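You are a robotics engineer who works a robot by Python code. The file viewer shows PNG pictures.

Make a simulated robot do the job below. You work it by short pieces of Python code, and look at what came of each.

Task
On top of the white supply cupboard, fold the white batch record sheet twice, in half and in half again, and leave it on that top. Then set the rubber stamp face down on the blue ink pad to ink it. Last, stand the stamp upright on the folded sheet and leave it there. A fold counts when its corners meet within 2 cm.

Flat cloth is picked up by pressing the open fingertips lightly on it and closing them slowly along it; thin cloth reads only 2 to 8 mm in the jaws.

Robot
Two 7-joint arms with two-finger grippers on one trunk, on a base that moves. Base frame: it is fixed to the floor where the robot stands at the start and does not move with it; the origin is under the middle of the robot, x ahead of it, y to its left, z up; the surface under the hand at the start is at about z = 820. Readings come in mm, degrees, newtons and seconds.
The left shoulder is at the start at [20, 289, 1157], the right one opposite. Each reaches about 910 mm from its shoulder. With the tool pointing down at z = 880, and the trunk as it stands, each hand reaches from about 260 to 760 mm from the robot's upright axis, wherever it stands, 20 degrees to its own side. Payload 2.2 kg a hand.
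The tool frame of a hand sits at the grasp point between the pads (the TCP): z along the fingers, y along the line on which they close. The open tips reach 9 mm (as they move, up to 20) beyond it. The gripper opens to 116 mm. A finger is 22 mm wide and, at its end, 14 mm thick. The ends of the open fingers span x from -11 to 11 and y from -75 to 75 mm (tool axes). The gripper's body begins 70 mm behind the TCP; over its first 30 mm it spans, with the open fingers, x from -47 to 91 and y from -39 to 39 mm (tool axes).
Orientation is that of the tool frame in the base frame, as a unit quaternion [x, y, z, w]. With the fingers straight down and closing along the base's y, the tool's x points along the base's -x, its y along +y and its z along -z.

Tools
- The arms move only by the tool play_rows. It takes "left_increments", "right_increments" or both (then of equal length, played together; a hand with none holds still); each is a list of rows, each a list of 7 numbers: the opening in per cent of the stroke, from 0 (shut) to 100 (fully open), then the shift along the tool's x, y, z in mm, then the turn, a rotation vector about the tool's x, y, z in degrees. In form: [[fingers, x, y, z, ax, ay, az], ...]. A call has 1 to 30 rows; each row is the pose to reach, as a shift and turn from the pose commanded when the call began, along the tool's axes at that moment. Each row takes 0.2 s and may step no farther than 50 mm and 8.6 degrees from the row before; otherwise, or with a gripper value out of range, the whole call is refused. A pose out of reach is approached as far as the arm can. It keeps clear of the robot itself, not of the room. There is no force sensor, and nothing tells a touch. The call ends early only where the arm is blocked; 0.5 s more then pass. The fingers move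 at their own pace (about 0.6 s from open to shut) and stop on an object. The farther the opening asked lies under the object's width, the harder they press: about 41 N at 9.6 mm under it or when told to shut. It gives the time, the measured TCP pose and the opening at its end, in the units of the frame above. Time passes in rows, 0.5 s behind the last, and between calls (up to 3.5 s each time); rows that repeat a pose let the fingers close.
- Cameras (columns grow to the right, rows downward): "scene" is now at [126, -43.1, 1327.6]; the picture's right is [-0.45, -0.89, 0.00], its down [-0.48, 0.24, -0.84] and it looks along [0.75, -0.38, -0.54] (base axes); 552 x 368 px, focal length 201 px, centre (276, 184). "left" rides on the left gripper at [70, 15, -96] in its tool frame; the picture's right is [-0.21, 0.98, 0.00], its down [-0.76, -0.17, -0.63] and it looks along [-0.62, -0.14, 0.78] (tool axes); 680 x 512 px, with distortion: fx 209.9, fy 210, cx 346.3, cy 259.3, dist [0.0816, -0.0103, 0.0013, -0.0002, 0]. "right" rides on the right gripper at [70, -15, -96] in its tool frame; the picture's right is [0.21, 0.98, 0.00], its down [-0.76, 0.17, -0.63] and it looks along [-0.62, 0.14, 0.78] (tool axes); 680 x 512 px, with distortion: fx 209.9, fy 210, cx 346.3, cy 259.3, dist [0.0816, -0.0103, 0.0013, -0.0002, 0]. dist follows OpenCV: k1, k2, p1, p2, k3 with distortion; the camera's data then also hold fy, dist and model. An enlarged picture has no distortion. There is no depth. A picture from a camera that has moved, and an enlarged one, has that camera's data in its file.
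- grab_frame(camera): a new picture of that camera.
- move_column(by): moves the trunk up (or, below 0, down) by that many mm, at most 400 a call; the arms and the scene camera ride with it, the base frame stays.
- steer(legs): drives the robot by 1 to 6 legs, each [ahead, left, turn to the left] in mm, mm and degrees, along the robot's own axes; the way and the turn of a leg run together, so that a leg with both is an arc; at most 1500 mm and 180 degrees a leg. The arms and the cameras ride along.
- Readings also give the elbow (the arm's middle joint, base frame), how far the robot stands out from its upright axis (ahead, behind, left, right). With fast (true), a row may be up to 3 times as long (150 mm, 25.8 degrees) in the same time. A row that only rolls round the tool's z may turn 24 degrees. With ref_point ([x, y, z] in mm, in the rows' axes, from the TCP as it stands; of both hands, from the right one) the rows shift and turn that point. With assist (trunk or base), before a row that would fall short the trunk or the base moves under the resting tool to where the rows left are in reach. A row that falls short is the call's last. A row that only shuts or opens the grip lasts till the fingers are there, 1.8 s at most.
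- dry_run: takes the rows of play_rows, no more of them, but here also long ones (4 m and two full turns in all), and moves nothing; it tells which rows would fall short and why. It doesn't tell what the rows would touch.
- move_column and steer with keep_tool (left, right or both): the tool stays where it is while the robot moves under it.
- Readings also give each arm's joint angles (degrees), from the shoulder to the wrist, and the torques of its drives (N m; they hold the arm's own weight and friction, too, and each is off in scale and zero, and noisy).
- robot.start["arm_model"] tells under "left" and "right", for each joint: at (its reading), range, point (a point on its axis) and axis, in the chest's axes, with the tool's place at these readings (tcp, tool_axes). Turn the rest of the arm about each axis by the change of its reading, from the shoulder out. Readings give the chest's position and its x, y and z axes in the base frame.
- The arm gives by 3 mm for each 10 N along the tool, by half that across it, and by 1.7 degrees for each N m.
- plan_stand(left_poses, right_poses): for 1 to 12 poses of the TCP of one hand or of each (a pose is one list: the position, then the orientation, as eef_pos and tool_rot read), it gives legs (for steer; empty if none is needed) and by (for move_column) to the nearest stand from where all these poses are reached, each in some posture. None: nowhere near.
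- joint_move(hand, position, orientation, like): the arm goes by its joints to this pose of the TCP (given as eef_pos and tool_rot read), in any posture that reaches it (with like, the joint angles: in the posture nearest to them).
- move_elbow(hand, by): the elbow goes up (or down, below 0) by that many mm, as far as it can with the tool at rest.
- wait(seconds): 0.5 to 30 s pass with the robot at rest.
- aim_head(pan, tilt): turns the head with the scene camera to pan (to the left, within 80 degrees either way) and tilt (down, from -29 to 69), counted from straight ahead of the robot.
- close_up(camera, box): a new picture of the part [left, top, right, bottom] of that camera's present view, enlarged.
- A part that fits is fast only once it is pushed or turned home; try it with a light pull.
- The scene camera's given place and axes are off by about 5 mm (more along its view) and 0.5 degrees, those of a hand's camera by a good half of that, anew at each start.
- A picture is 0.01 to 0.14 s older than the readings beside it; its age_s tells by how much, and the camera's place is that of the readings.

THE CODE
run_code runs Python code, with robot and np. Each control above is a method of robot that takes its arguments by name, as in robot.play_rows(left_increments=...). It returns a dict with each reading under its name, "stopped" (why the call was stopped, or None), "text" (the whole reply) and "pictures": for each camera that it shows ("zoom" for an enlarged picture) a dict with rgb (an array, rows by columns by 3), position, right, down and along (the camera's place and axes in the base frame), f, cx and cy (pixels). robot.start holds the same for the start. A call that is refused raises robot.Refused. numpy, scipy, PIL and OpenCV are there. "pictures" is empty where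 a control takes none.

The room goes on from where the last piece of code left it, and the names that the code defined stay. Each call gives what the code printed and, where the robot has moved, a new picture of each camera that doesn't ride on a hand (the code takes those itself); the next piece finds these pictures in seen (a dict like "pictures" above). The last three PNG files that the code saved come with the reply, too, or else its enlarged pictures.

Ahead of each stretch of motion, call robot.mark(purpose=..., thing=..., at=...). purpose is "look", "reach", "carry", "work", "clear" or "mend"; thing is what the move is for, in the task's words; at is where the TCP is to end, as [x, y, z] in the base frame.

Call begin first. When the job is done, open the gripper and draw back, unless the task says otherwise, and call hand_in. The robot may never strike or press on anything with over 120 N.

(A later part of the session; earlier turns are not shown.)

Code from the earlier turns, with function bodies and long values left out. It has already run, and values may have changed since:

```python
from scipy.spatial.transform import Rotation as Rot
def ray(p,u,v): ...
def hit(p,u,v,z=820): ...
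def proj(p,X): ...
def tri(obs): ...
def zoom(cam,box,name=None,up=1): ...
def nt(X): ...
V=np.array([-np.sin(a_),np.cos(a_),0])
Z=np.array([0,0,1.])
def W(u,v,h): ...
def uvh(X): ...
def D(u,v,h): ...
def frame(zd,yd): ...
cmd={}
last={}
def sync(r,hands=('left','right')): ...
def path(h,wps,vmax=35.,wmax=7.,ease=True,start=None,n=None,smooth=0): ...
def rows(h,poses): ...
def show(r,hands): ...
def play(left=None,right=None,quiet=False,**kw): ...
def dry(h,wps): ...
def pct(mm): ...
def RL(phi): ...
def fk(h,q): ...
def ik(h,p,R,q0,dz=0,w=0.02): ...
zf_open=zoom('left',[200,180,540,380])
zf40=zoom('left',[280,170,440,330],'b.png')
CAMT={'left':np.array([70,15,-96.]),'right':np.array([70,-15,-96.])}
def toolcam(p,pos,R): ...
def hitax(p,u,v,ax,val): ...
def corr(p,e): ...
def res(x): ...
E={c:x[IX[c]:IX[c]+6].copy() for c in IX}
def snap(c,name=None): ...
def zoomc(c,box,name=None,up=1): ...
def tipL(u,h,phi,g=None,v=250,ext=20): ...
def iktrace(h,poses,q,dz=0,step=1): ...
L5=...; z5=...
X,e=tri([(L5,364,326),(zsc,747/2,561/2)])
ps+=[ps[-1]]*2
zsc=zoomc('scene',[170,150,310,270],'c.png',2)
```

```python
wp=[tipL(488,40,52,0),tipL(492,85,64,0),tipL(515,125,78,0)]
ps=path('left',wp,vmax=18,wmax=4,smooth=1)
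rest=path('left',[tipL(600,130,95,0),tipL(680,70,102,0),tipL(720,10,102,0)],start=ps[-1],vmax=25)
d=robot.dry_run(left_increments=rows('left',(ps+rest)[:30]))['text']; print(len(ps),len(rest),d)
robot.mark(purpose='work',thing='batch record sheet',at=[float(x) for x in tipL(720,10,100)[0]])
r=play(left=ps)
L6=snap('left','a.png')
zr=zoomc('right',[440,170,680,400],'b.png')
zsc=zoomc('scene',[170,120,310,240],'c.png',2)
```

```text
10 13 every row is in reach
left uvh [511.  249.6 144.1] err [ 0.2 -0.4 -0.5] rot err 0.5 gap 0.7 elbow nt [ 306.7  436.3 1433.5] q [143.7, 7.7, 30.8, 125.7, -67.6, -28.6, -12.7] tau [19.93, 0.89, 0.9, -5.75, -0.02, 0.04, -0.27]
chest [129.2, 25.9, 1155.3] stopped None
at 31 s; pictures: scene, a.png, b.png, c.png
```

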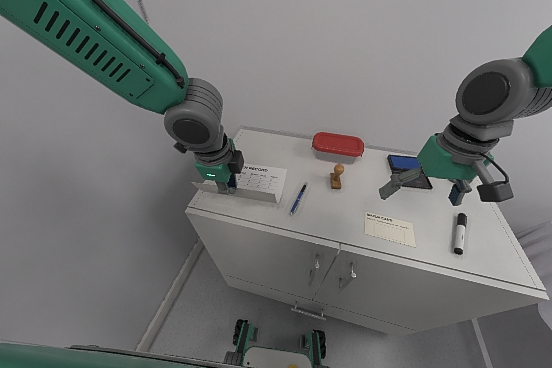

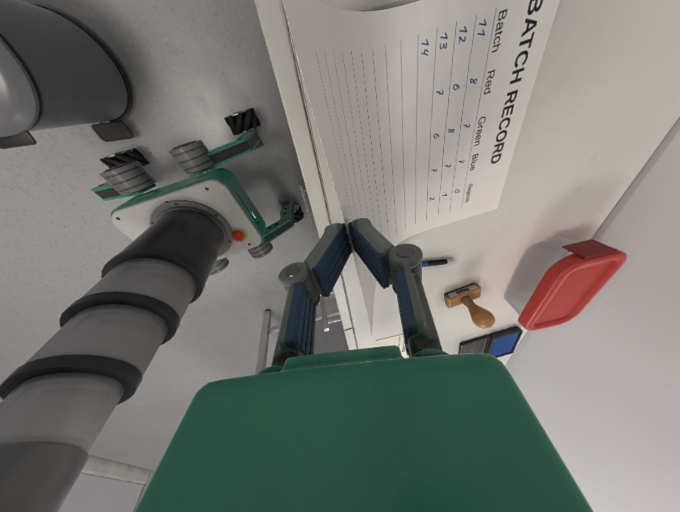

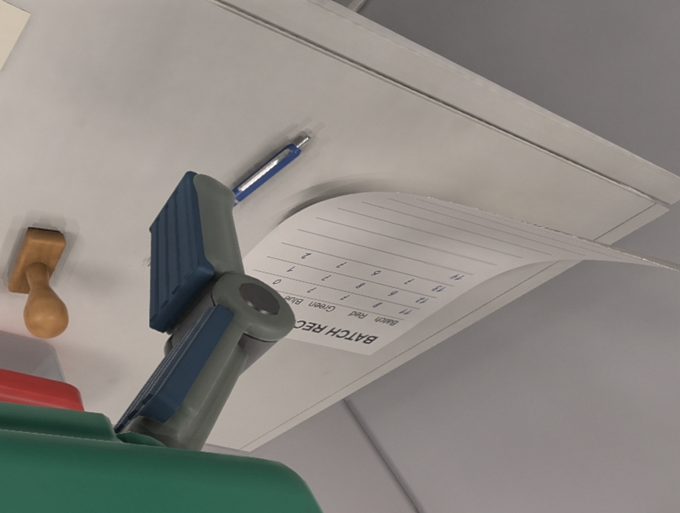

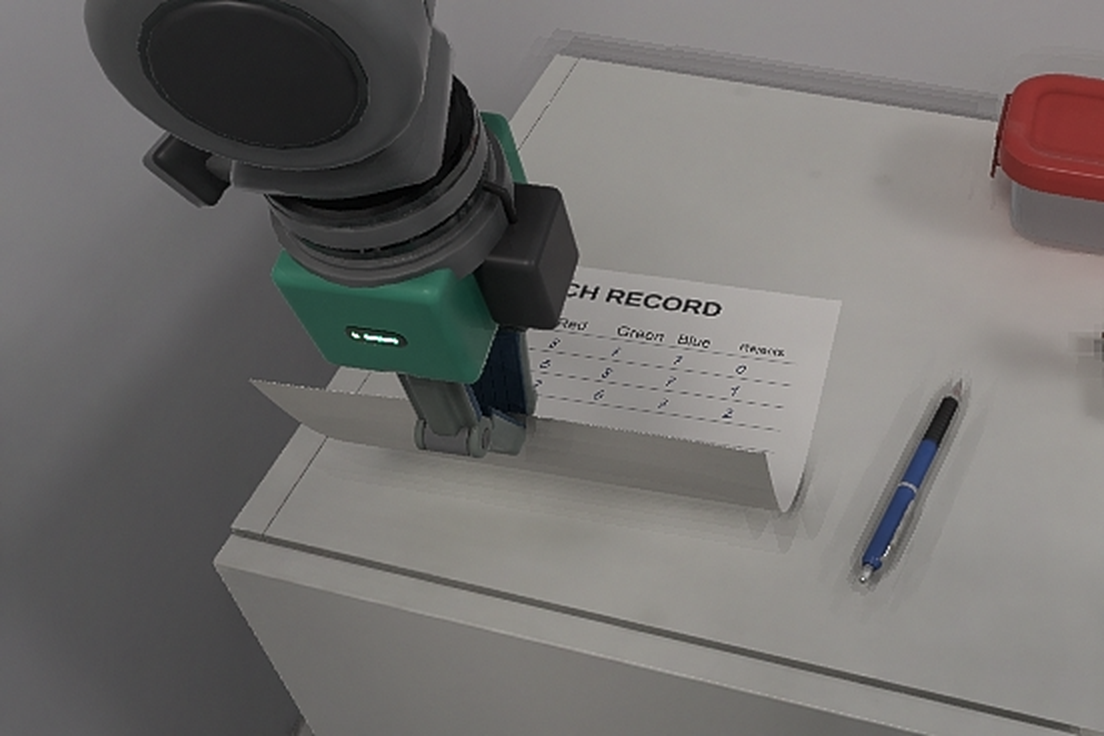

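```python
print('FR',uvh(hit(zsc,841/2,299/2,818)),uvh(hit(L6,498,208,818)),uvh(tri([(zsc,841/2,299/2),(L6,498,208)])[0]))
print('NR',uvh(tri([(zsc,765/2,452/2),(L6,372,337)])[0]))
def hitplane(p,u,v,nrm,val):
    o,d=ray(p,u,v); return o+d*(val-o@nrm)/(d@nrm)
prof=[uvh(hitplane(L6,*uv,V,146)) for uv in [(498,208),(470,217),(440,224),(420,230)]]
prof2=[uvh(hitplane(zr,*uv,V,146)) for uv in [(243,255),(280,223),(300,208),(330,197),(370,192),(410,194),(450,202)]]
print(np.array(prof)); print(np.array(prof2))
from scipy.optimize import minimize
def elastica(L,Lg,tip,ang,th0=None,far=None,N=40,kang=2.0):
    """strip from the grip (tip) to the free end; th = direction of travel; gravity weight 1 per mm. far: fixed u of the free end."""
    ds=L/N; B=Lg**3
    def xy(th): return tip[0]+np.cumsum(np.cos(th))*ds, tip[1]+np.cumsum(np.sin(th))*ds
    def f(th):
        x,y=xy(th); d=np.diff(th); pen=np.minimum(y,0); kp=8.
        e=B/2*np.sum(d**2)/ds+ds*np.sum(y)+kp/2*ds*np.sum(pen**2)+kang*B/ds/2*(th[0]-ang)**2
        gy=ds+kp*ds*pen; gx=np.zeros(N)
        if far is not None: e+=20*(x[-1]-far)**2/2; gx[-1]=20*(x[-1]-far)
        g=np.cumsum(gy[::-1])[::-1]*np.cos(th)*ds-np.cumsum(gx[::-1])[::-1]*np.sin(th)*ds
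        g[1:]+=B*d/ds; g[:-1]-=B*d/ds; g[0]+=kang*B/ds*(th[0]-ang)
        return e/1e3,g/1e3
    if th0 is None: th0=np.linspace(ang,0,N)
    s=minimize(f,th0,jac=True,method='L-BFGS-B',options=dict(maxiter=3000,ftol=1e-13,gtol=1e-7)); x,y=xy(s.x)
    Nn=-8*ds*np.minimum(y,0).sum(); H=0 if far is None else 20*(x[-1]-far)
    return s.x,x,y,H,Nn
for Lg in (45,55,65,75,90):
    th,x,y,H,Nn=elastica(286,Lg,(515,123),np.radians(-72),kang=.3)
    print(Lg,'far',round(x[-1]),[(round(a),round(b)) for a,b in zip(x[3::4],y[3::4])])
```

```text
FR [735.7 145.3   2. ] [738.2 145.1   2. ] [737.4 145.4   1.6]
NR [512.6 144.8 133.4]
[[737.1 146.    3.2]
 [697.1 146.    4.3]
 [656.9 146.   -0.4]
 [627.5 146.   -0.6]]
[[657.5 146.   -5.3]
 [617.4 146.   -1.5]
 [599.  146.    1.7]
 [579.1 146.   12.7]
 [560.  146.   30.5]
 [546.4 146.   49.1]
 [536.9 146.   67.8]]
45 far 719 [(520, 95), (525, 67), (535, 40), (552, 17), (577, 3), (605, 0), (633, 0), (662, 0), (691, 0), (719, 0)]
55 far 727 [(522, 95), (530, 68), (542, 42), (560, 20), (585, 6), (613, 0), (641, 0), (670, 0), (698, 0), (727, 0)]
65 far 733 [(523, 96), (533, 69), (547, 44), (567, 23), (591, 8), (619, 1), (647, 0), (676, 0), (704, 0), (733, 0)]
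75 far 738 [(524, 96), (536, 70), (552, 46), (572, 26), (596, 11), (623, 3), (652, 0), (680, 0), (709, 0), (738, 0)]
90 far 743 [(526, 97), (539, 71), (556, 48), (577, 29), (602, 14), (629, 5), (657, 1), (685, 0), (714, 0), (743, 0)]
at 31 s; pictures: none, as the robot has not moved
```

```python
for Lg,kang in ((68,.05),(68,.3)):
  for name,pts in (('high',[(515,123,78),(560,150,88),(600,160,95),(640,150,100),(680,120,102),(710,80,102),(724,40,102),(726,8,102)]),('low',[(515,123,78),(560,130,88),(600,125,95),(640,105,100),(680,75,102),(710,40,102),(726,8,102)])):
    th=None; print(Lg,kang,name)
    for u,h,ph in pts:
        th,x,y,H,Nn=elastica(286,Lg,(u,h),np.radians(-ph-10),th0=th,far=738,kang=kang)
        print('  ',(u,h),'H %.0f N %.0f'%(H,Nn),'minu %.0f maxh %.0f'%(x.min(),y.max()),'a0 %.0f'%np.degrees(th[0]),'flat',int((y<1).sum()*286/40))
```

```text
68 0.05 high
   (515, 123) H -21 N 146 minu 517 maxh 116 a0 -74 flat 107
   (560, 150) H 21 N 161 minu 560 maxh 143 a0 -91 flat 100
   (600, 160) H 46 N 184 minu 584 maxh 153 a0 -105 flat 92
   (640, 150) H 65 N 230 minu 594 maxh 144 a0 -124 flat 107
   (680, 120) H 64 N 289 minu 597 maxh 116 a0 -147 flat 114
   (710, 80) H 40 N 331 minu 602 maxh 79 a0 -170 flat 114
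   (724, 40) H 8 N 353 minu 606 maxh 60 a0 -190 flat 107
   (726, 8) H -21 N 360 minu 610 maxh 55 a0 -205 flat 107
68 0.05 low
   (515, 123) H -21 N 146 minu 517 maxh 116 a0 -74 flat 107
   (560, 130) H 53 N 221 minu 554 maxh 123 a0 -100 flat 128
   (600, 125) H 73 N 276 minu 567 maxh 119 a0 -123 flat 135
   (640, 105) H 67 N 330 minu 575 maxh 101 a0 -148 flat 135
   (680, 75) H 39 N 360 minu 586 maxh 74 a0 -172 flat 128
   (710, 40) H 6 N 366 minu 599 maxh 59 a0 -191 flat 121
   (726, 8) H -21 N 360 minu 610 maxh 55 a0 -205 flat 107
68 0.3 high
   (515, 123) H -40 N 137 minu 516 maxh 116 a0 -80 flat 107
   (560, 150) H 14 N 156 minu 559 maxh 143 a0 -94 flat 92
   (600, 160) H 46 N 184 minu 585 maxh 153 a0 -105 flat 92
   (640, 150) H 71 N 243 minu 594 maxh 144 a0 -118 flat 107
   (680, 120) H 71 N 322 minu 597 maxh 115 a0 -131 flat 114
   (710, 80) H 37 N 386 minu 600 maxh 76 a0 -143 flat 121
   (724, 40) H -13 N 420 minu 603 maxh 51 a0 -152 flat 114
   (726, 8) H -60 N 433 minu 606 maxh 45 a0 -159 flat 114
68 0.3 low
   (515, 123) H -40 N 137 minu 516 maxh 116 a0 -80 flat 107
   (560, 130) H 55 N 222 minu 554 maxh 123 a0 -99 flat 128
   (600, 125) H 87 N 296 minu 568 maxh 119 a0 -115 flat 135
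   (640, 105) H 82 N 377 minu 575 maxh 100 a0 -132 flat 143
   (680, 75) H 40 N 428 minu 584 maxh 71 a0 -145 flat 135
   (710, 40) H -15 N 441 minu 596 maxh 50 a0 -154 flat 128
   (726, 8) H -60 N 433 minu 606 maxh 45 a0 -159 flat 114
at 31 s; pictures: none, as the robot has not moved
```

```python
def RR(tilt,yaw=0):  # right tool: tilt forward from straight down, closing along v, turned by yaw about the vertical
    f=np.radians(tilt); return Rot.from_rotvec([0,0,np.radians(yaw)])*frame(D(np.sin(f),0,-np.cos(f)),V)
def tipP(u,v,h,R,g=None,ext=22): return (W(u,v,h)-ext*R.apply([0,0,1]),R,g)
wp=[tipL(560,152,88,0),tipL(600,162,95,0),tipL(640,152,100,0),tipL(680,122,102,0),tipL(708,80,102,0)]
pl=path('left',wp,vmax=18,wmax=4,smooth=1)
pr=path('right',[tipP(520,60,130,RR(10),20)],n=len(pl))
d=robot.dry_run(left_increments=rows('left',pl),right_increments=rows('right',pr))['text']; print(len(pl),d)
if 'every row' in d:
    r=play(left=pl,right=pr)
    L7=snap('left','a.png')
    R7=snap('right','b.png')
    zsc=zoomc('scene',[190,125,310,225],'c.png',2)
```

```text
16 every row is in reach
left uvh [711.7 248.   99.7] err [-0.5 -2.   0.1] rot err 0.2 gap 0.7 elbow nt [ 428.5  418.1 1234. ] q [105.7, 2.5, 42.4, 52.3, -39.7, -77.2, -62.7] tau [30.66, 0.51, 1.96, -7.87, 0.05, -0.17, -0.23]
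right uvh [513.3  60.9 152.7] err [-2.8  0.9  1. ] rot err 0.3 gap 21.1 elbow nt [ 369.2  -91.3 1439.7] q [146.0, -9.3, 37.7, 115.9, -42.9, -30.4, 77.1] tau [16.78, 6.49, 1.92, -5.4, -0.12, 0.3, 0.11]
chest [129.7, 28.1, 1156.3] stopped None
at 37 s; pictures: scene, a.png, b.png, c.png
```

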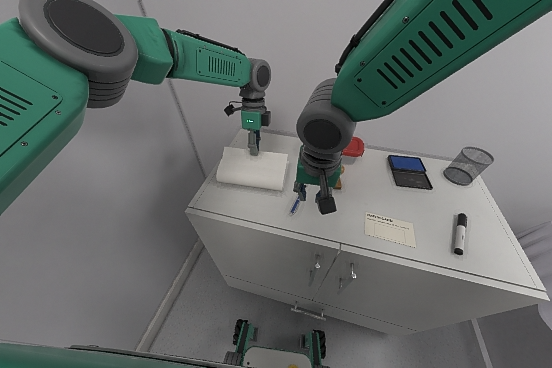

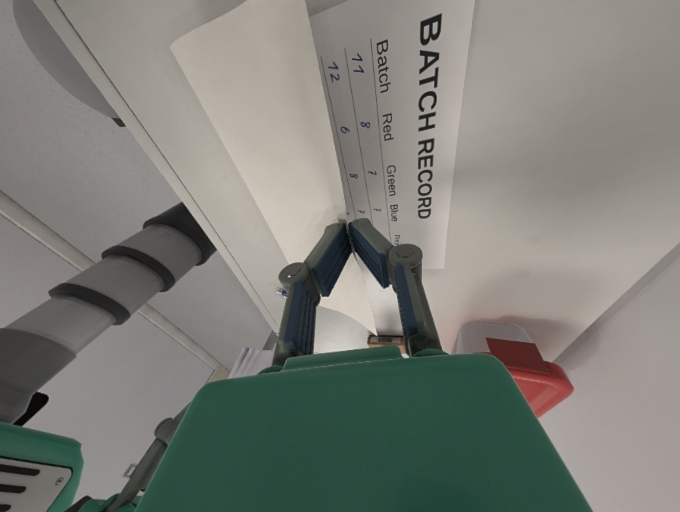

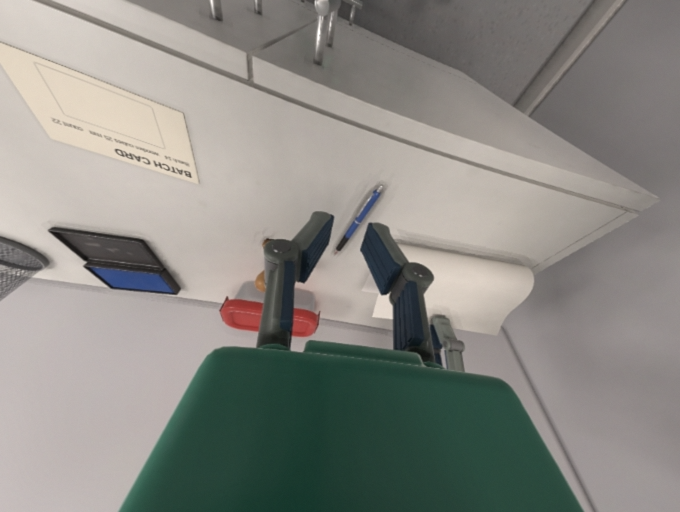

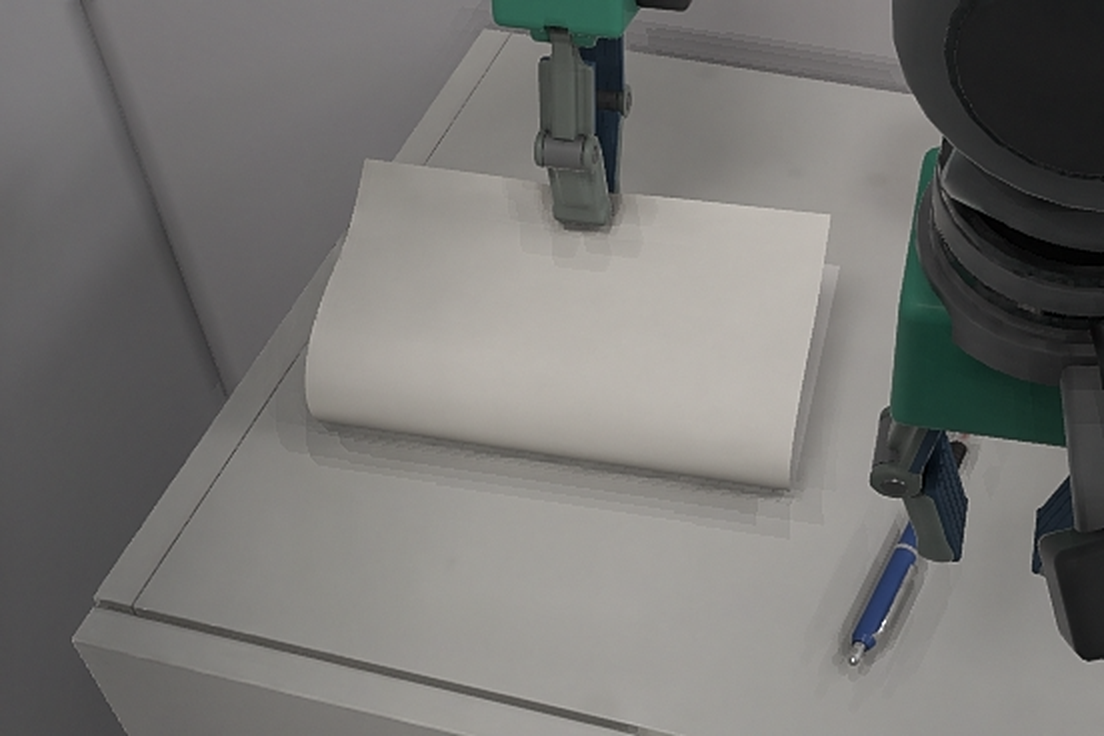

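```python
print('FR',uvh(hit(zsc,839/2,266/2,818)),uvh(hit(L7,443,268,818)),[uvh(hit(L7,*uv,818)) for uv in [(474,2),(458,130)]])
X,e=tri([(zsc,829/2,214/2),(L7,374,338)]); print('NR',uvh(X),e)
print('NL',uvh(hitplane(zsc,365/2,159/2,V,354)), uvh(hitplane(zsc,829/2,214/2,V,144)))
z7=zoomc('left',[305,190,395,265],'b.png')
zr=zoomc('right',[360,225,550,360],'a.png')
dry('left',[tipL(745,30,100,0),tipL(752,4,100,0)])
```

```text
FR [777.2 145.5   2. ] [777.8 145.2   2. ] [array([776.7, 334.4,   2. ]), array([777.3, 278.4,   2. ])]
NR [710.1 143.9  90.6] [0.6, 0.6]
NL [716.2 354.   83.1] [707.9 144.   91.7]
every row is in reach
at 42 s; pictures: scene, b.png, a.png
```

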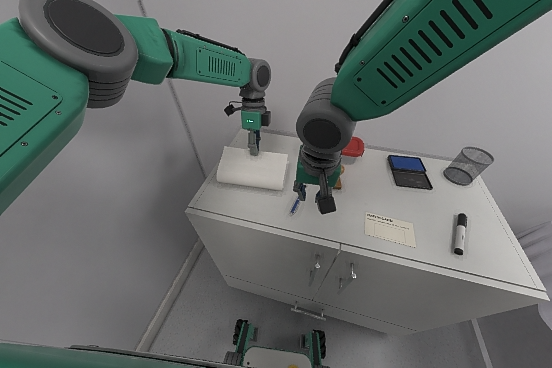

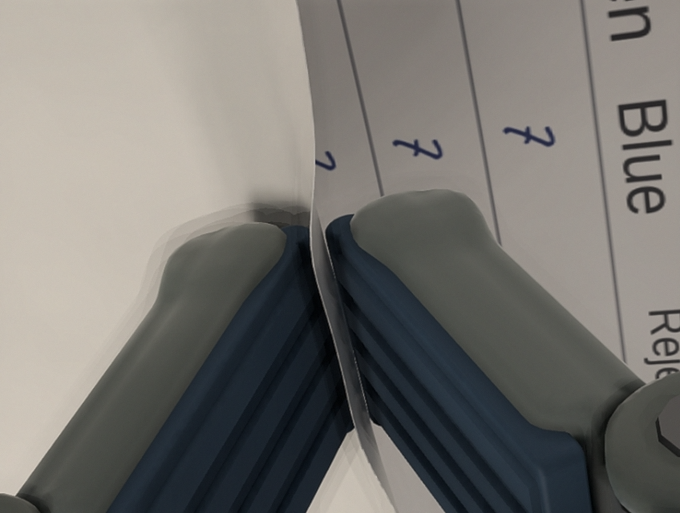

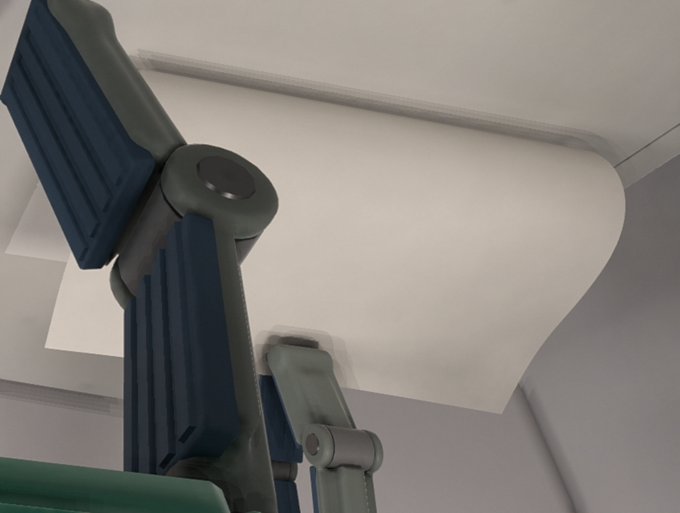

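```python
wp=[tipL(728,56,100,0,v=251),tipL(748,34,98,0,v=251),tipL(762,15,97,0,v=251)]
pl=path('left',wp,vmax=14,wmax=4,smooth=1)
d=robot.dry_run(left_increments=rows('left',pl+[tipL(770,3,97,0,v=251)]))['text']; print(len(pl),d)
if 'every row' in d:
    r=play(left=pl)
    L8=snap('left','a.png')
    zr=zoomc('right',[360,225,550,360],'b.png')
    zsc=zoomc('scene',[205,135,305,205],'c.png',2)
```

```text
8 left hand would fall short: row 9 (row 9: the arm is stretched; short by 10.0 mm and 0.0 degrees; the last pose is in reach with the trunk moved by -50.0 mm; with assist the robot looks for a place from which the rows are in reach)
at 45 s; pictures: scene
```

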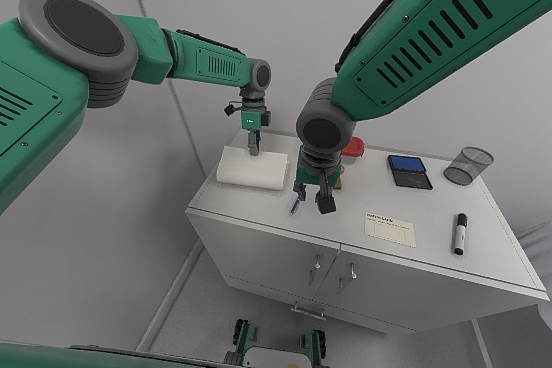

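```python
wp=[tipL(728,56,98,0,v=251),tipL(748,34,94,0,v=251),tipL(762,15,91,0,v=251)]
pl=path('left',wp,vmax=14,wmax=4,smooth=1)
d=robot.dry_run(left_increments=rows('left',pl+[tipL(772,3,91,0,v=251)]))['text']; print(len(pl),d)
if 'every row' in d:
    r=play(left=pl)
    L8=snap('left','a.png')
    zr=zoomc('right',[360,225,550,360],'b.png')
    zsc=zoomc('scene',[205,135,305,205],'c.png',2)
```

```text
8 every row is in reach
left uvh [762.1 249.9  33.6] err [-0.2 -1.1 -1.4] rot err 0.5 gap 0.7 elbow nt [ 442.3  401.3 1184.7] q [98.0, -0.7, 39.6, 43.5, -43.3, -65.4, -64.8] tau [32.32, 0.98, 1.34, -7.13, -0.05, 0.2, -0.22]
chest [129.9, 28.1, 1156.3] stopped None
at 50 s; pictures: scene, a.png, b.png, c.png
```

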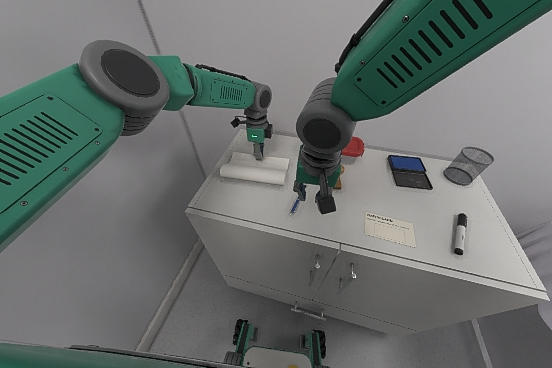

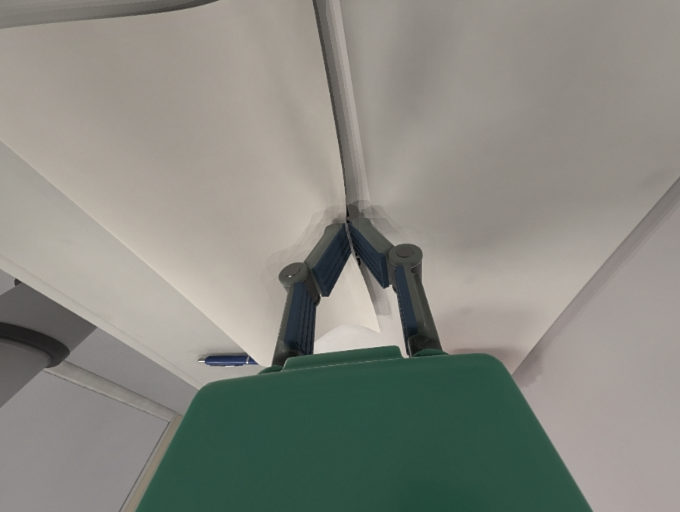

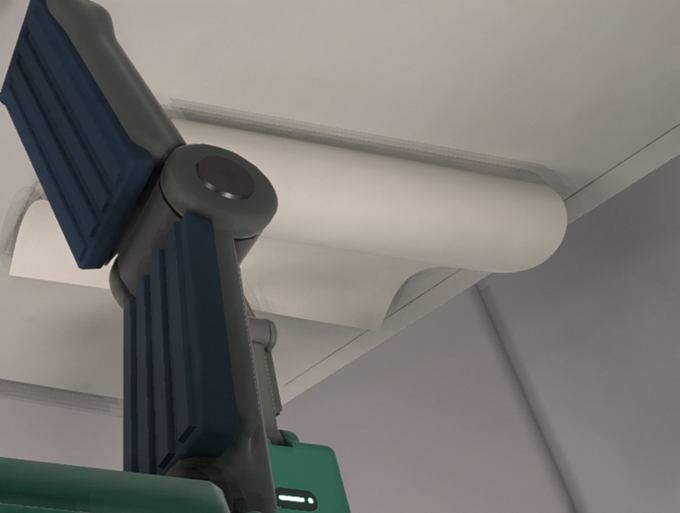

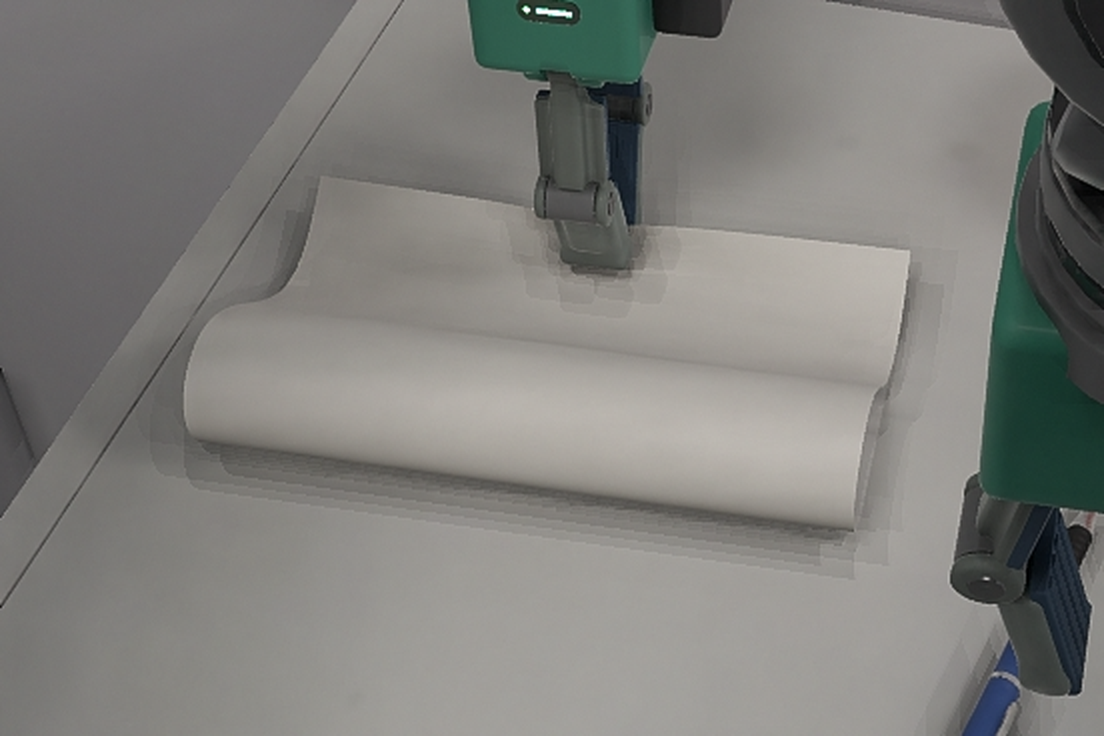

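```python
z8=zoomc('left',[270,0,430,150],'a.png'); z9=zoomc('left',[310,240,430,350],'b.png')
print('bottom edge',[uvh(hit(L8,*uv,818)) for uv in [(340,2),(355,100),(369,195),(395,316)]])
X,e=tri([(zsc,910/2,250/2),(L8,379,332)]); print('NR',uvh(X),e)
X,e=tri([(zsc,321/2,176/2),(zr,379,330)]); print('NL',uvh(X),e)
X,e=tri([(zsc,910/2,250/2),(zr,9,275)]); print('NR',uvh(X),e)
print(np.array([uvh(hitplane(zr,*uv,V,354)) for uv in [(379,330),(390,302),(410,277),(435,268),(480,272),(520,272),(550,255),(566,225),(560,200),(545,186)]]))
```

```text
bottom edge [array([778.1, 344.8,   2. ]), array([778.6, 316.7,   2. ]), array([778.8, 270.4,   2. ]), array([786.1, 141.5,   2. ])]
NR [769.  145.1  20. ] [0.3, 0.3]
NL [767.7 352.1  22.3] [1.1, 1.1]
NR [766.6 144.   23.5] [1.0, 1.0]
[[771.  354.   21.4]
 [756.5 354.   12. ]
 [737.2 354.    7.6]
 [719.9 354.   12.3]
 [696.6 354.   28.2]
 [677.6 354.   39.3]
 [661.  354.   40.6]
 [648.1 354.   33.6]
 [644.9 354.   22.8]
 [647.7 354.   13.2]]
at 51 s; pictures: a.png, b.png
```

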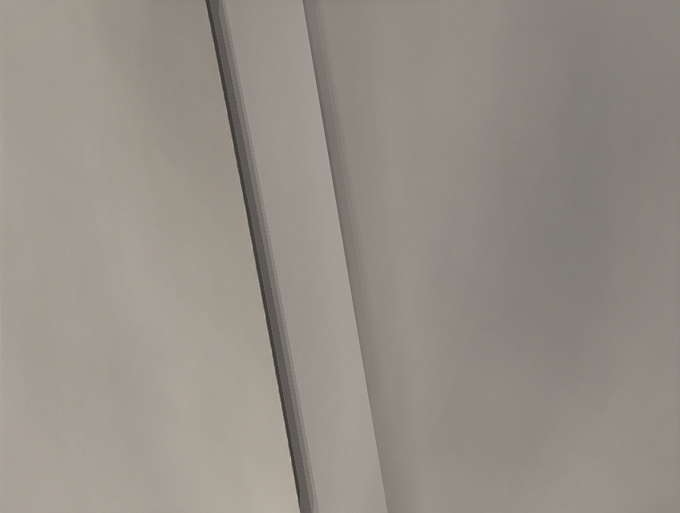

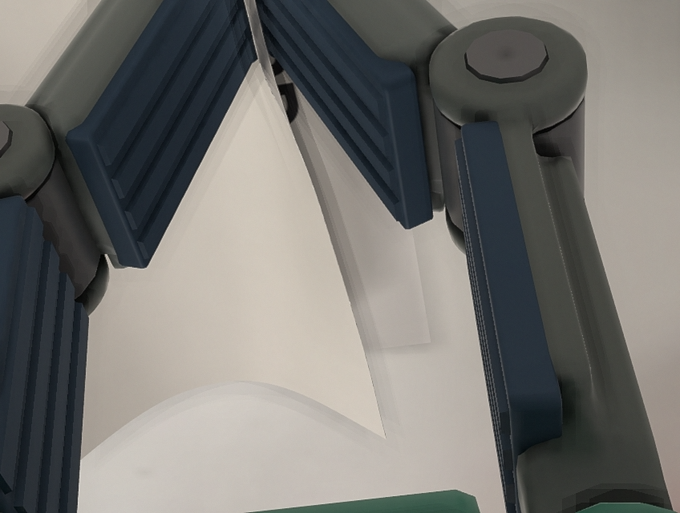

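```python
print('FR',uvh(hit(z9,430,343,818)))
cmd['right']=(cmd['right'][0]+D(-2,0.5,0.7),cmd['right'][1],cmd['right'][2])
pl=path('left',[tipL(767,9,91,0,v=251),tipL(767,4,91,0,v=251)],n=4)
Rp=RR(6)
pr=path('right',[tipP(630,215,95,Rp,26),tipP(660,250,62,Rp,26)],vmax=28,smooth=2)
pr+=path('right',[tipP(660,250,30,Rp),tipP(654,250,12,Rp)],start=pr[-1],vmax=14)
pr2=path('right',[tipP(638,250,8,Rp),tipP(636,250,0,Rp)],start=pr[-1],vmax=8)
N=len(pr+pr2)
d=robot.dry_run(left_increments=rows('left',pl+[pl[-1]]*(N-len(pl))),right_increments=rows('right',pr+pr2))['text']; print(N,d)
q=iktrace('right',pr+pr2,np.array([146.0,-9.3,37.7,115.9,-42.9,-30.4,77.1]),step=6)
if 'every row' in d:
    robot.mark(purpose='work',thing='batch record sheet',at=[float(x) for x in pr2[-1][0]])
    r=play(left=pl,right=pr)
    L9=snap('left','a.png'); R9=snap('right','b.png')
    zsc=zoomc('scene',[205,135,305,205],'c.png',2)
```

```text
FR [780.6 147.5   2. ]
22 right hand would fall short: row 10, 11, 12, 13, 14, 15, 16, 17, 18, 19, 20, 21, 22 (row 10: the arm would meet the robot's body; short by 16.0 mm and 0.0 degrees; the last pose is in reach with the trunk moved by 50.0 mm; with assist the robot looks for a place from which the rows are in reach)
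0 [143.2 -10.   37.7 111.8 -42.5 -32.2  76. ] 0.0 [ 381.6  -86.7 1426.7]
6 [122.6 -19.2  40.2  73.8 -37.7 -51.2  65.6] 0.0 [ 436.5  -20.9 1318.7]
12 [ 97.  -23.   56.3  41.6 -62.9 -69.3  63.6] 0.0 [ 459.7   10.4 1179.6]
18 [ 93.7 -22.3  56.6  44.9 -67.4 -66.5  67.3] 0.0 [ 463.1    6.7 1161.1]
21 [ 93.7 -21.9  56.   47.5 -68.  -65.   69.5] 0.0 [ 464.5    4.7 1160.6]
at 51 s; pictures: scene
```

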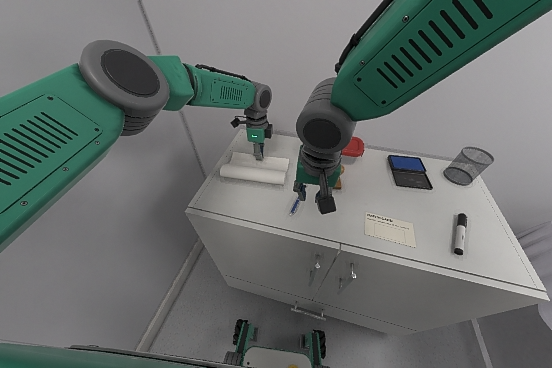

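```python
def presspath(Rp,v,g=26,u1=660,u2=634):
    pr=path('right',[tipP(620,v-35,95,Rp,g),tipP(u1,v,62,Rp,g)],vmax=28,smooth=2)
    pr+=path('right',[tipP(u1,v,30,Rp),tipP(u1-6,v,14,Rp)],start=pr[-1],vmax=14)
    return pr,path('right',[tipP(u2+2,v,10,Rp),tipP(u2,v,4,Rp)],start=pr[-1],vmax=8)
for tilt,v in ((15,250),(22,250),(28,250),(15,230),(22,235)):
    pr,pr2=presspath(RR(tilt),v); pr2+=path('right',[(None,None,95)],start=pr2[-1],n=3); N=len(pr+pr2)
    print(tilt,v,N,robot.dry_run(left_increments=rows('left',pl+[pl[-1]]*(N-len(pl))),right_increments=rows('right',pr+pr2))['text'][:200])
```

```text
15 250 25 right hand would fall short: row 11, 12, 13, 14 (row 11: the arm would meet the robot's body; short by 12.0 mm and 0.0 degrees; the last pose is in reach with the trunk moved by -50.0 mm; with assist 
22 250 25 every row is in reach
28 250 25 every row is in reach
15 230 24 every row is in reach
22 235 24 every row is in reach
at 51 s; pictures: scene
```

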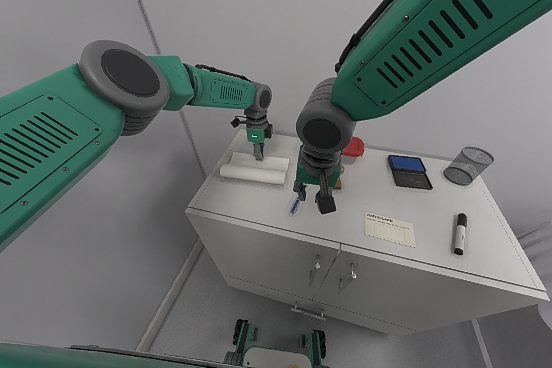

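```python
Rp=RR(22)
pr,pr2=presspath(Rp,250,u1=666,u2=642)
robot.mark(purpose='work',thing='batch record sheet',at=[float(x) for x in pr2[-1][0]])
r=play(left=pl,right=pr)
L9=snap('left','a.png'); R9=snap('right','b.png')
zsc=zoomc('scene',[205,135,305,205],'c.png',2)
```

```text
left uvh [767.5 249.8  23. ] err [ 0.2 -1.2 -1. ] rot err 0.7 gap 0.7 elbow nt [ 442.2  392.2 1168.2] q [95.1, -1.8, 40.3, 39.0, -44.0, -66.3, -66.1] tau [27.28, -0.01, 1.27, -5.89, 0.01, -0.05, -0.28]
right uvh [651.3 250.8  33.6] err [-0.5  0.8 -0.8] rot err 0.5 gap 28.3 elbow nt [ 466.5   -0.6 1189.7] q [98.4, -20.9, 54.0, 60.0, -85.9, -58.7, 87.9] tau [23.08, 2.33, 5.9, -4.22, -0.48, 0.26, 0.08]
chest [129.7, 28.2, 1161.2] stopped None
at 54 s; pictures: scene, a.png, b.png, c.png
```

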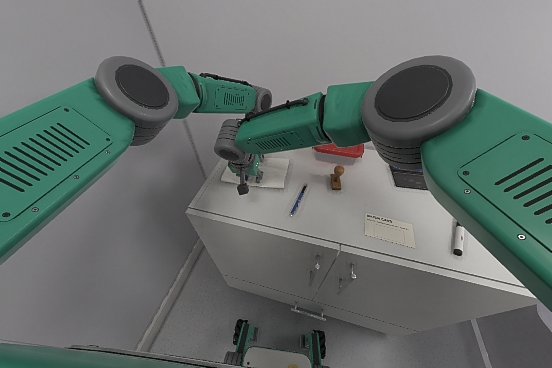

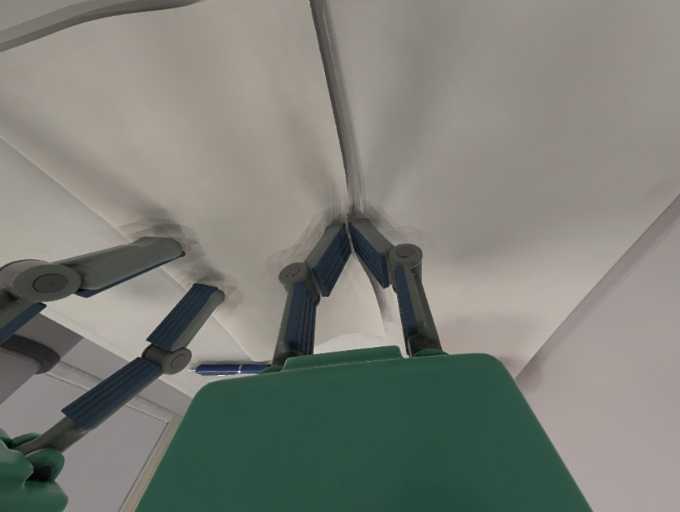

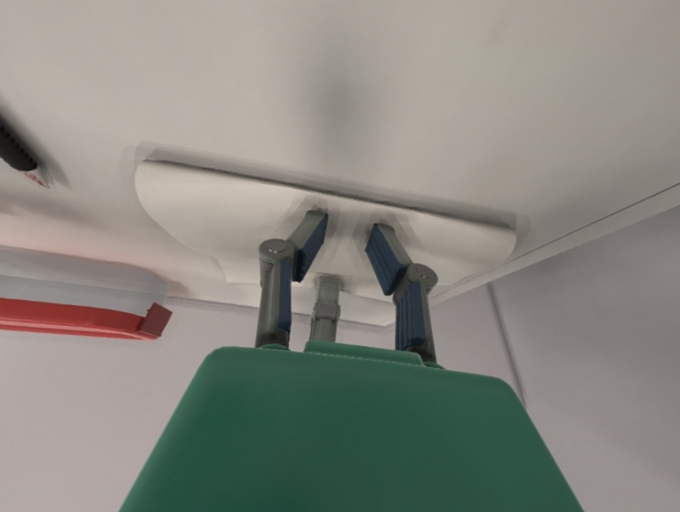

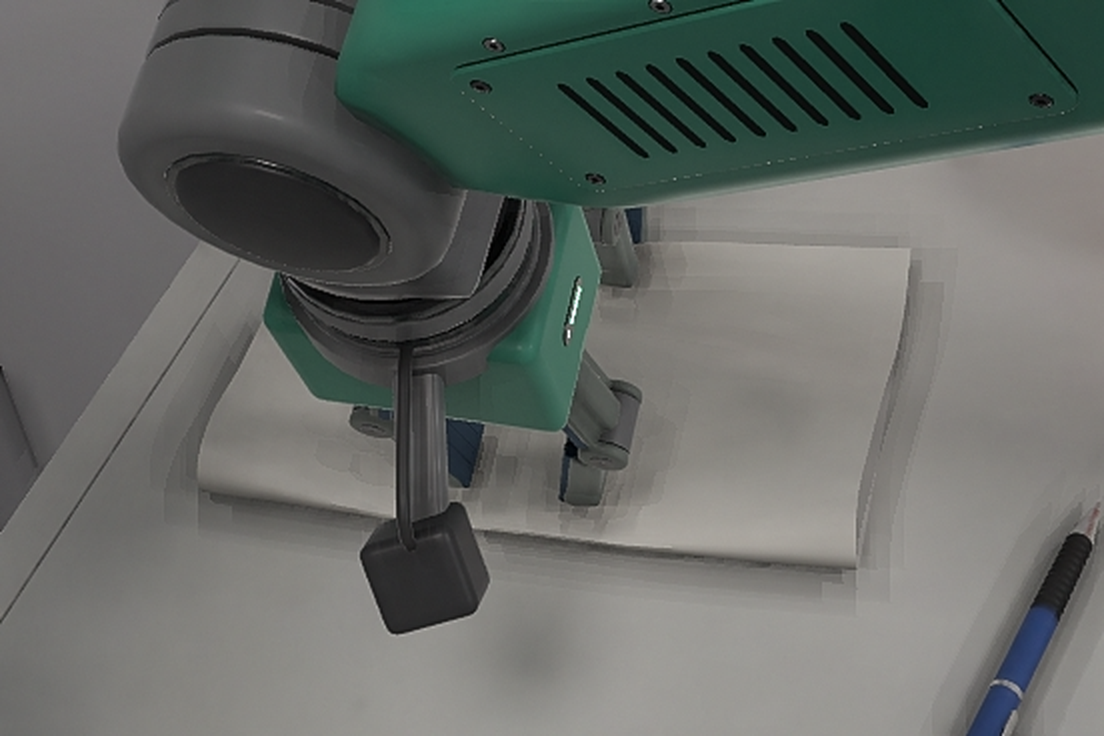

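```python
print([uvh(hit(R9,*uv,816+5)) for uv in [(145,161),(250,178),(343,195),(440,215),(514,231)]])
print('bottom edge',[uvh(hit(L9,*uv,818)) for uv in [(329,2),(347,110),(361,195)]])
zr=zoomc('right',[270,160,430,290],'b.png')
# fingertip reach against opening, from the left camera
for nm,p,pose,pts in (('40',corr(zf40,E['left']),None,[(407,141,11),(198,183,11),(413,235,-11),(229,268,-11)]),('open',corr(zf_open,E['left']),None,[(538,108,11),(88,192,11),(527,172,-11),(120,240,-11)]),('59',z5,None,[(425,228,11),(140,283,11),(426,317,-11),(172,358,-11)]),('shut',z7,None,[(335,217,11),(300,226,11),(372,424,-11),(352,428,-11)])):
    # camera's own axes to tool axes, by the nominal mount
    Mc=np.c_[[-0.2148,0.9767,0],[-0.7575,-0.167,-0.6312],[-0.6166,-0.135,0.7756]]
    q=dict(p); q['position']=CAMT['left']+Mc@E['left'][:3]; q['right'],q['down'],q['along']=(Mc@Rot.from_rotvec(np.radians(E['left'][3:])).as_matrix()).T
    print(nm,[hitax(q,a,b,0,c) for a,b,c in pts])
```

```text
[array([643.5, 140.8,   5. ]), array([638.4, 191.7,   5. ]), array([635.7, 242.9,   5. ]), array([635.8, 303. ,   5. ]), array([637.4, 352.7,   5. ])]
bottom edge [array([779.4, 344.6,   2. ]), array([779.5, 315.5,   2. ]), array([779.4, 276.5,   2. ])]
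40 [array([11. , 20.6, 20.2]), array([ 11. , -20. ,  19.7]), array([-11. ,  19.3,  20.9]), array([-11. , -20.2,  20.7])]
open [array([11. , 63.3, 10. ]), array([ 11. , -63.8,  10.8]), array([-11. ,  63.9,  12.6]), array([-11. , -65.4,  13.5])]
59 [array([11. , 30.9, 19.5]), array([ 11. , -30.7,  19.8]), array([-11. ,  29.6,  19.1]), array([-11. , -30.9,  20.5])]
shut [array([11. ,  1.4, 18.5]), array([11. , -1.8, 18.1]), array([-11. ,   0.4,  16.7]), array([-11. ,  -1.6,  16.7])]
at 54 s; pictures: b.png
```

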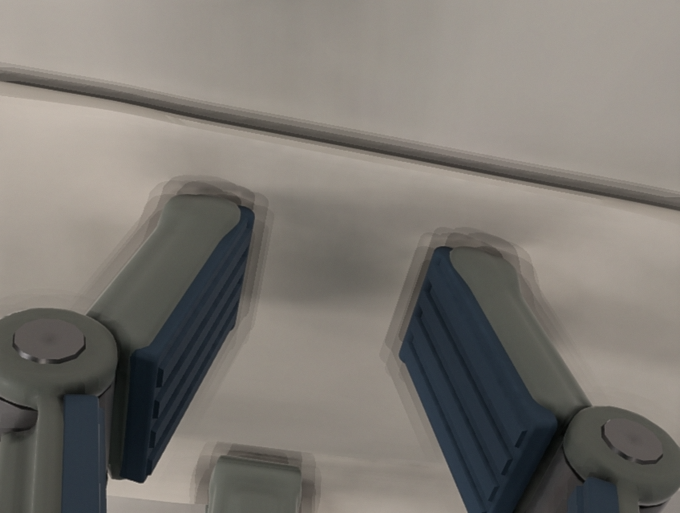

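```python
def ext(g): return 20.4-((g*1.16-1.5-42)/72)**2*9.9
def tipG(u,v,h,R,g): return tipP(u,v,h,R,g,ext=ext(g))
pl=path('left',[(cmd['left'][0]-2.2*Z,None,None)],n=1)
pr=path('right',[tipG(647,250,11,Rp,15),tipG(644,250,5,Rp,10)],n=4)
pr+=[pr[-1]]
pr+=[tipG(644,250,5.5,Rp,g) for g in np.linspace(10,100,11)[1:]]
pr+=[pr[-1]]
r=play(left=pl,right=pr)
L9=snap('left','a.png'); R9=snap('right','b.png')
zsc=zoomc('scene',[205,135,305,205],'c.png',2)
```

```text
left uvh [765.6 249.7  24. ] err [-1.7 -1.3  2.2] rot err 0.5 gap 0.7 elbow nt [ 440.7  389.  1170.8] q [93.8, -2.2, 40.1, 37.9, -44.1, -65.9, -66.6] tau [26.47, 0.0, -0.15, -6.2, -0.01, 0.28, -0.37]
right uvh [638.1 251.3  17.1] err [-2.   1.3  2. ] rot err 0.2 gap 114.3 elbow nt [ 468.3   -3.6 1183.3] q [95.3, -20.8, 53.9, 61.0, -90.3, -58.1, 91.2] tau [20.03, 1.82, 5.18, -2.85, -0.27, 0.16, 0.03]
chest [129.2, 28.0, 1171.3] stopped None
at 63 s; pictures: scene, a.png, b.png, c.png
```

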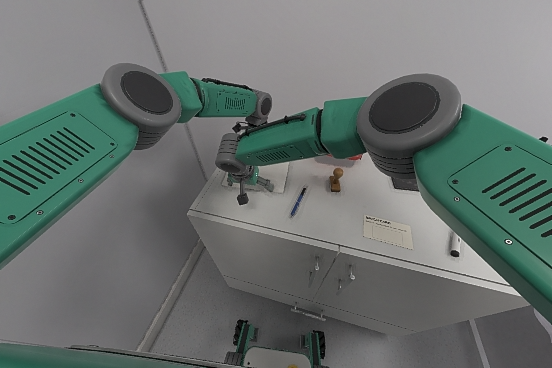

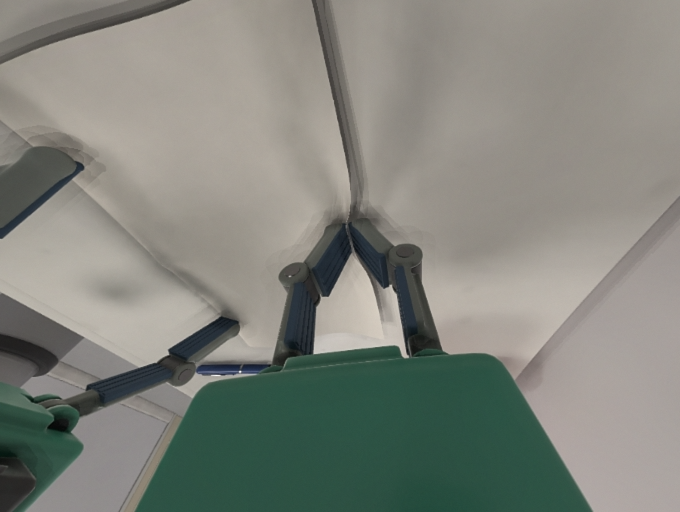

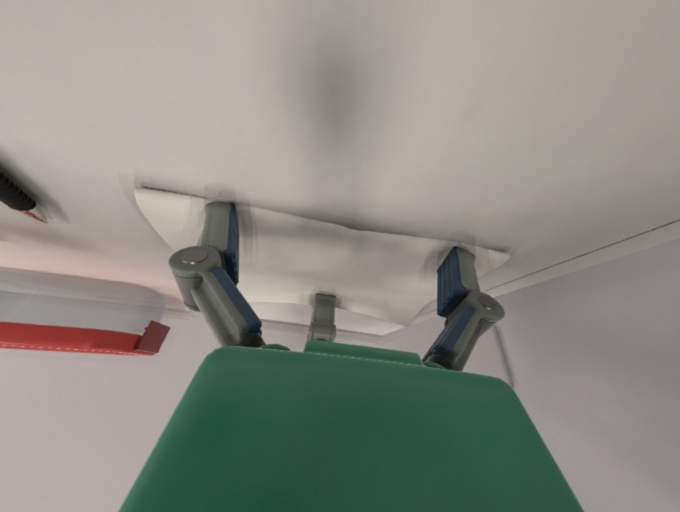

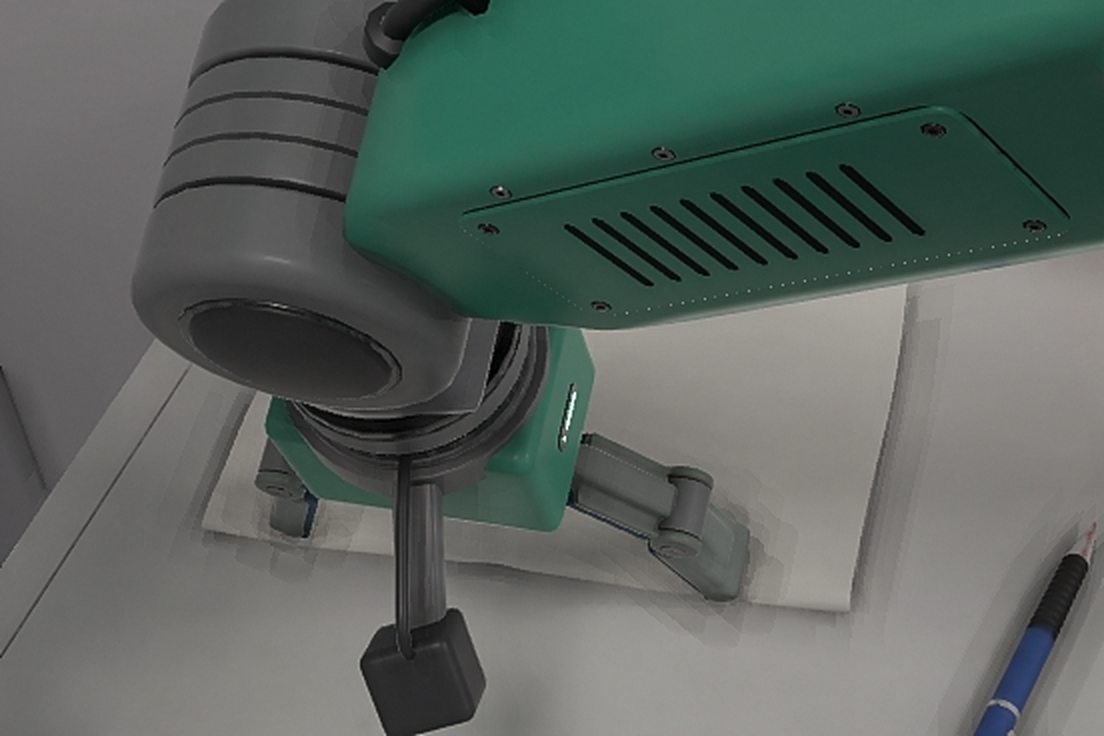

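```python
print([uvh(hit(R9,*uv,816+4)) for uv in [(137,187),(205,196),(240,204),(300,216),(355,230),(440,240),(475,246),(511,254)]])
zr=zoomc('right',[120,150,360,330],'a.png')
zr2=zoomc('right',[320,180,540,345],'b.png')
```

```text
[array([636.4, 144.1,   4. ]), array([632.7, 174.6,   4. ]), array([633.4, 190.7,   4. ]), array([633.4, 221.7,   4. ]), array([636.5, 254. ,   4. ]), array([631.2, 304.7,   4. ]), array([630.9, 326.7,   4. ]), array([632.4, 351.2,   4. ])]
at 63 s; pictures: a.png, b.png
```

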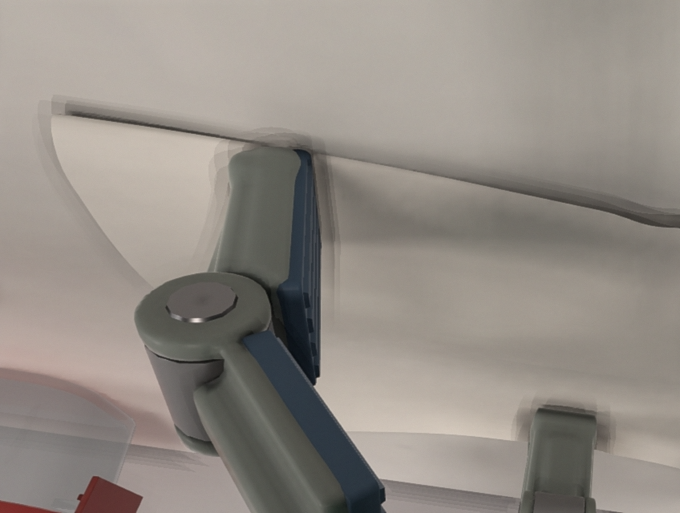

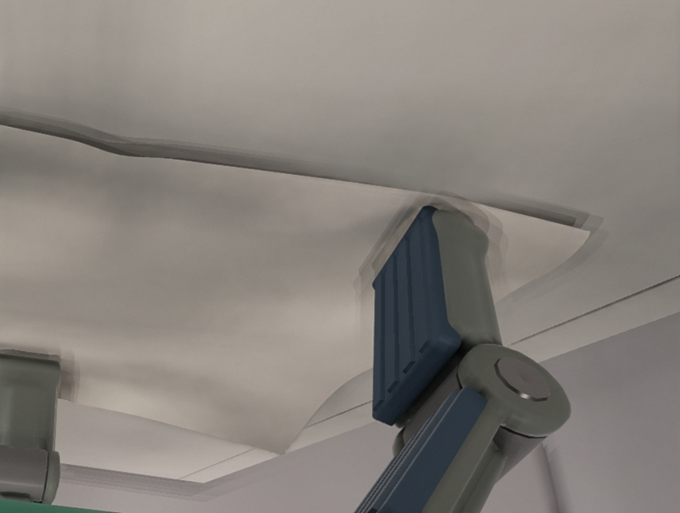

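```python
p0=cmd['left'][0]
pl=path('left',[(p0+D(0,0,7),None,0)],n=1)
pl+=path('left',[(p0+D(5,0,14),None,22)],start=pl[-1],n=2)
pl+=path('left',[(p0+D(8,3,50),None,30),(W(745,300,120),RL(88),35)],start=pl[-1],vmax=25,smooth=1)
d=robot.dry_run(left_increments=rows('left',pl))['text']; print(d)
if 'every row' in d:
    robot.mark(purpose='clear',thing='batch record sheet',at=[float(x) for x in pl[-1][0]])
    r=play(left=pl)
    L10=snap('left','a.png'); R10=snap('right','b.png')
    zsc=zoomc('scene',[205,135,305,205],'c.png',2)
```

```text
every row is in reach
left uvh [744.1 299.2 119.9] err [-0.9 -0.8 -0.1] rot err 0.4 gap 38.9 elbow nt [ 414.1  452.3 1279. ] q [111.3, 8.2, 37.8, 62.1, -44.6, -61.0, -61.8] tau [29.86, 0.15, 2.14, -7.79, 0.03, 0.06, -0.36]
chest [130.0, 30.2, 1170.2] stopped None
at 66 s; pictures: scene, a.png, b.png, c.png
```

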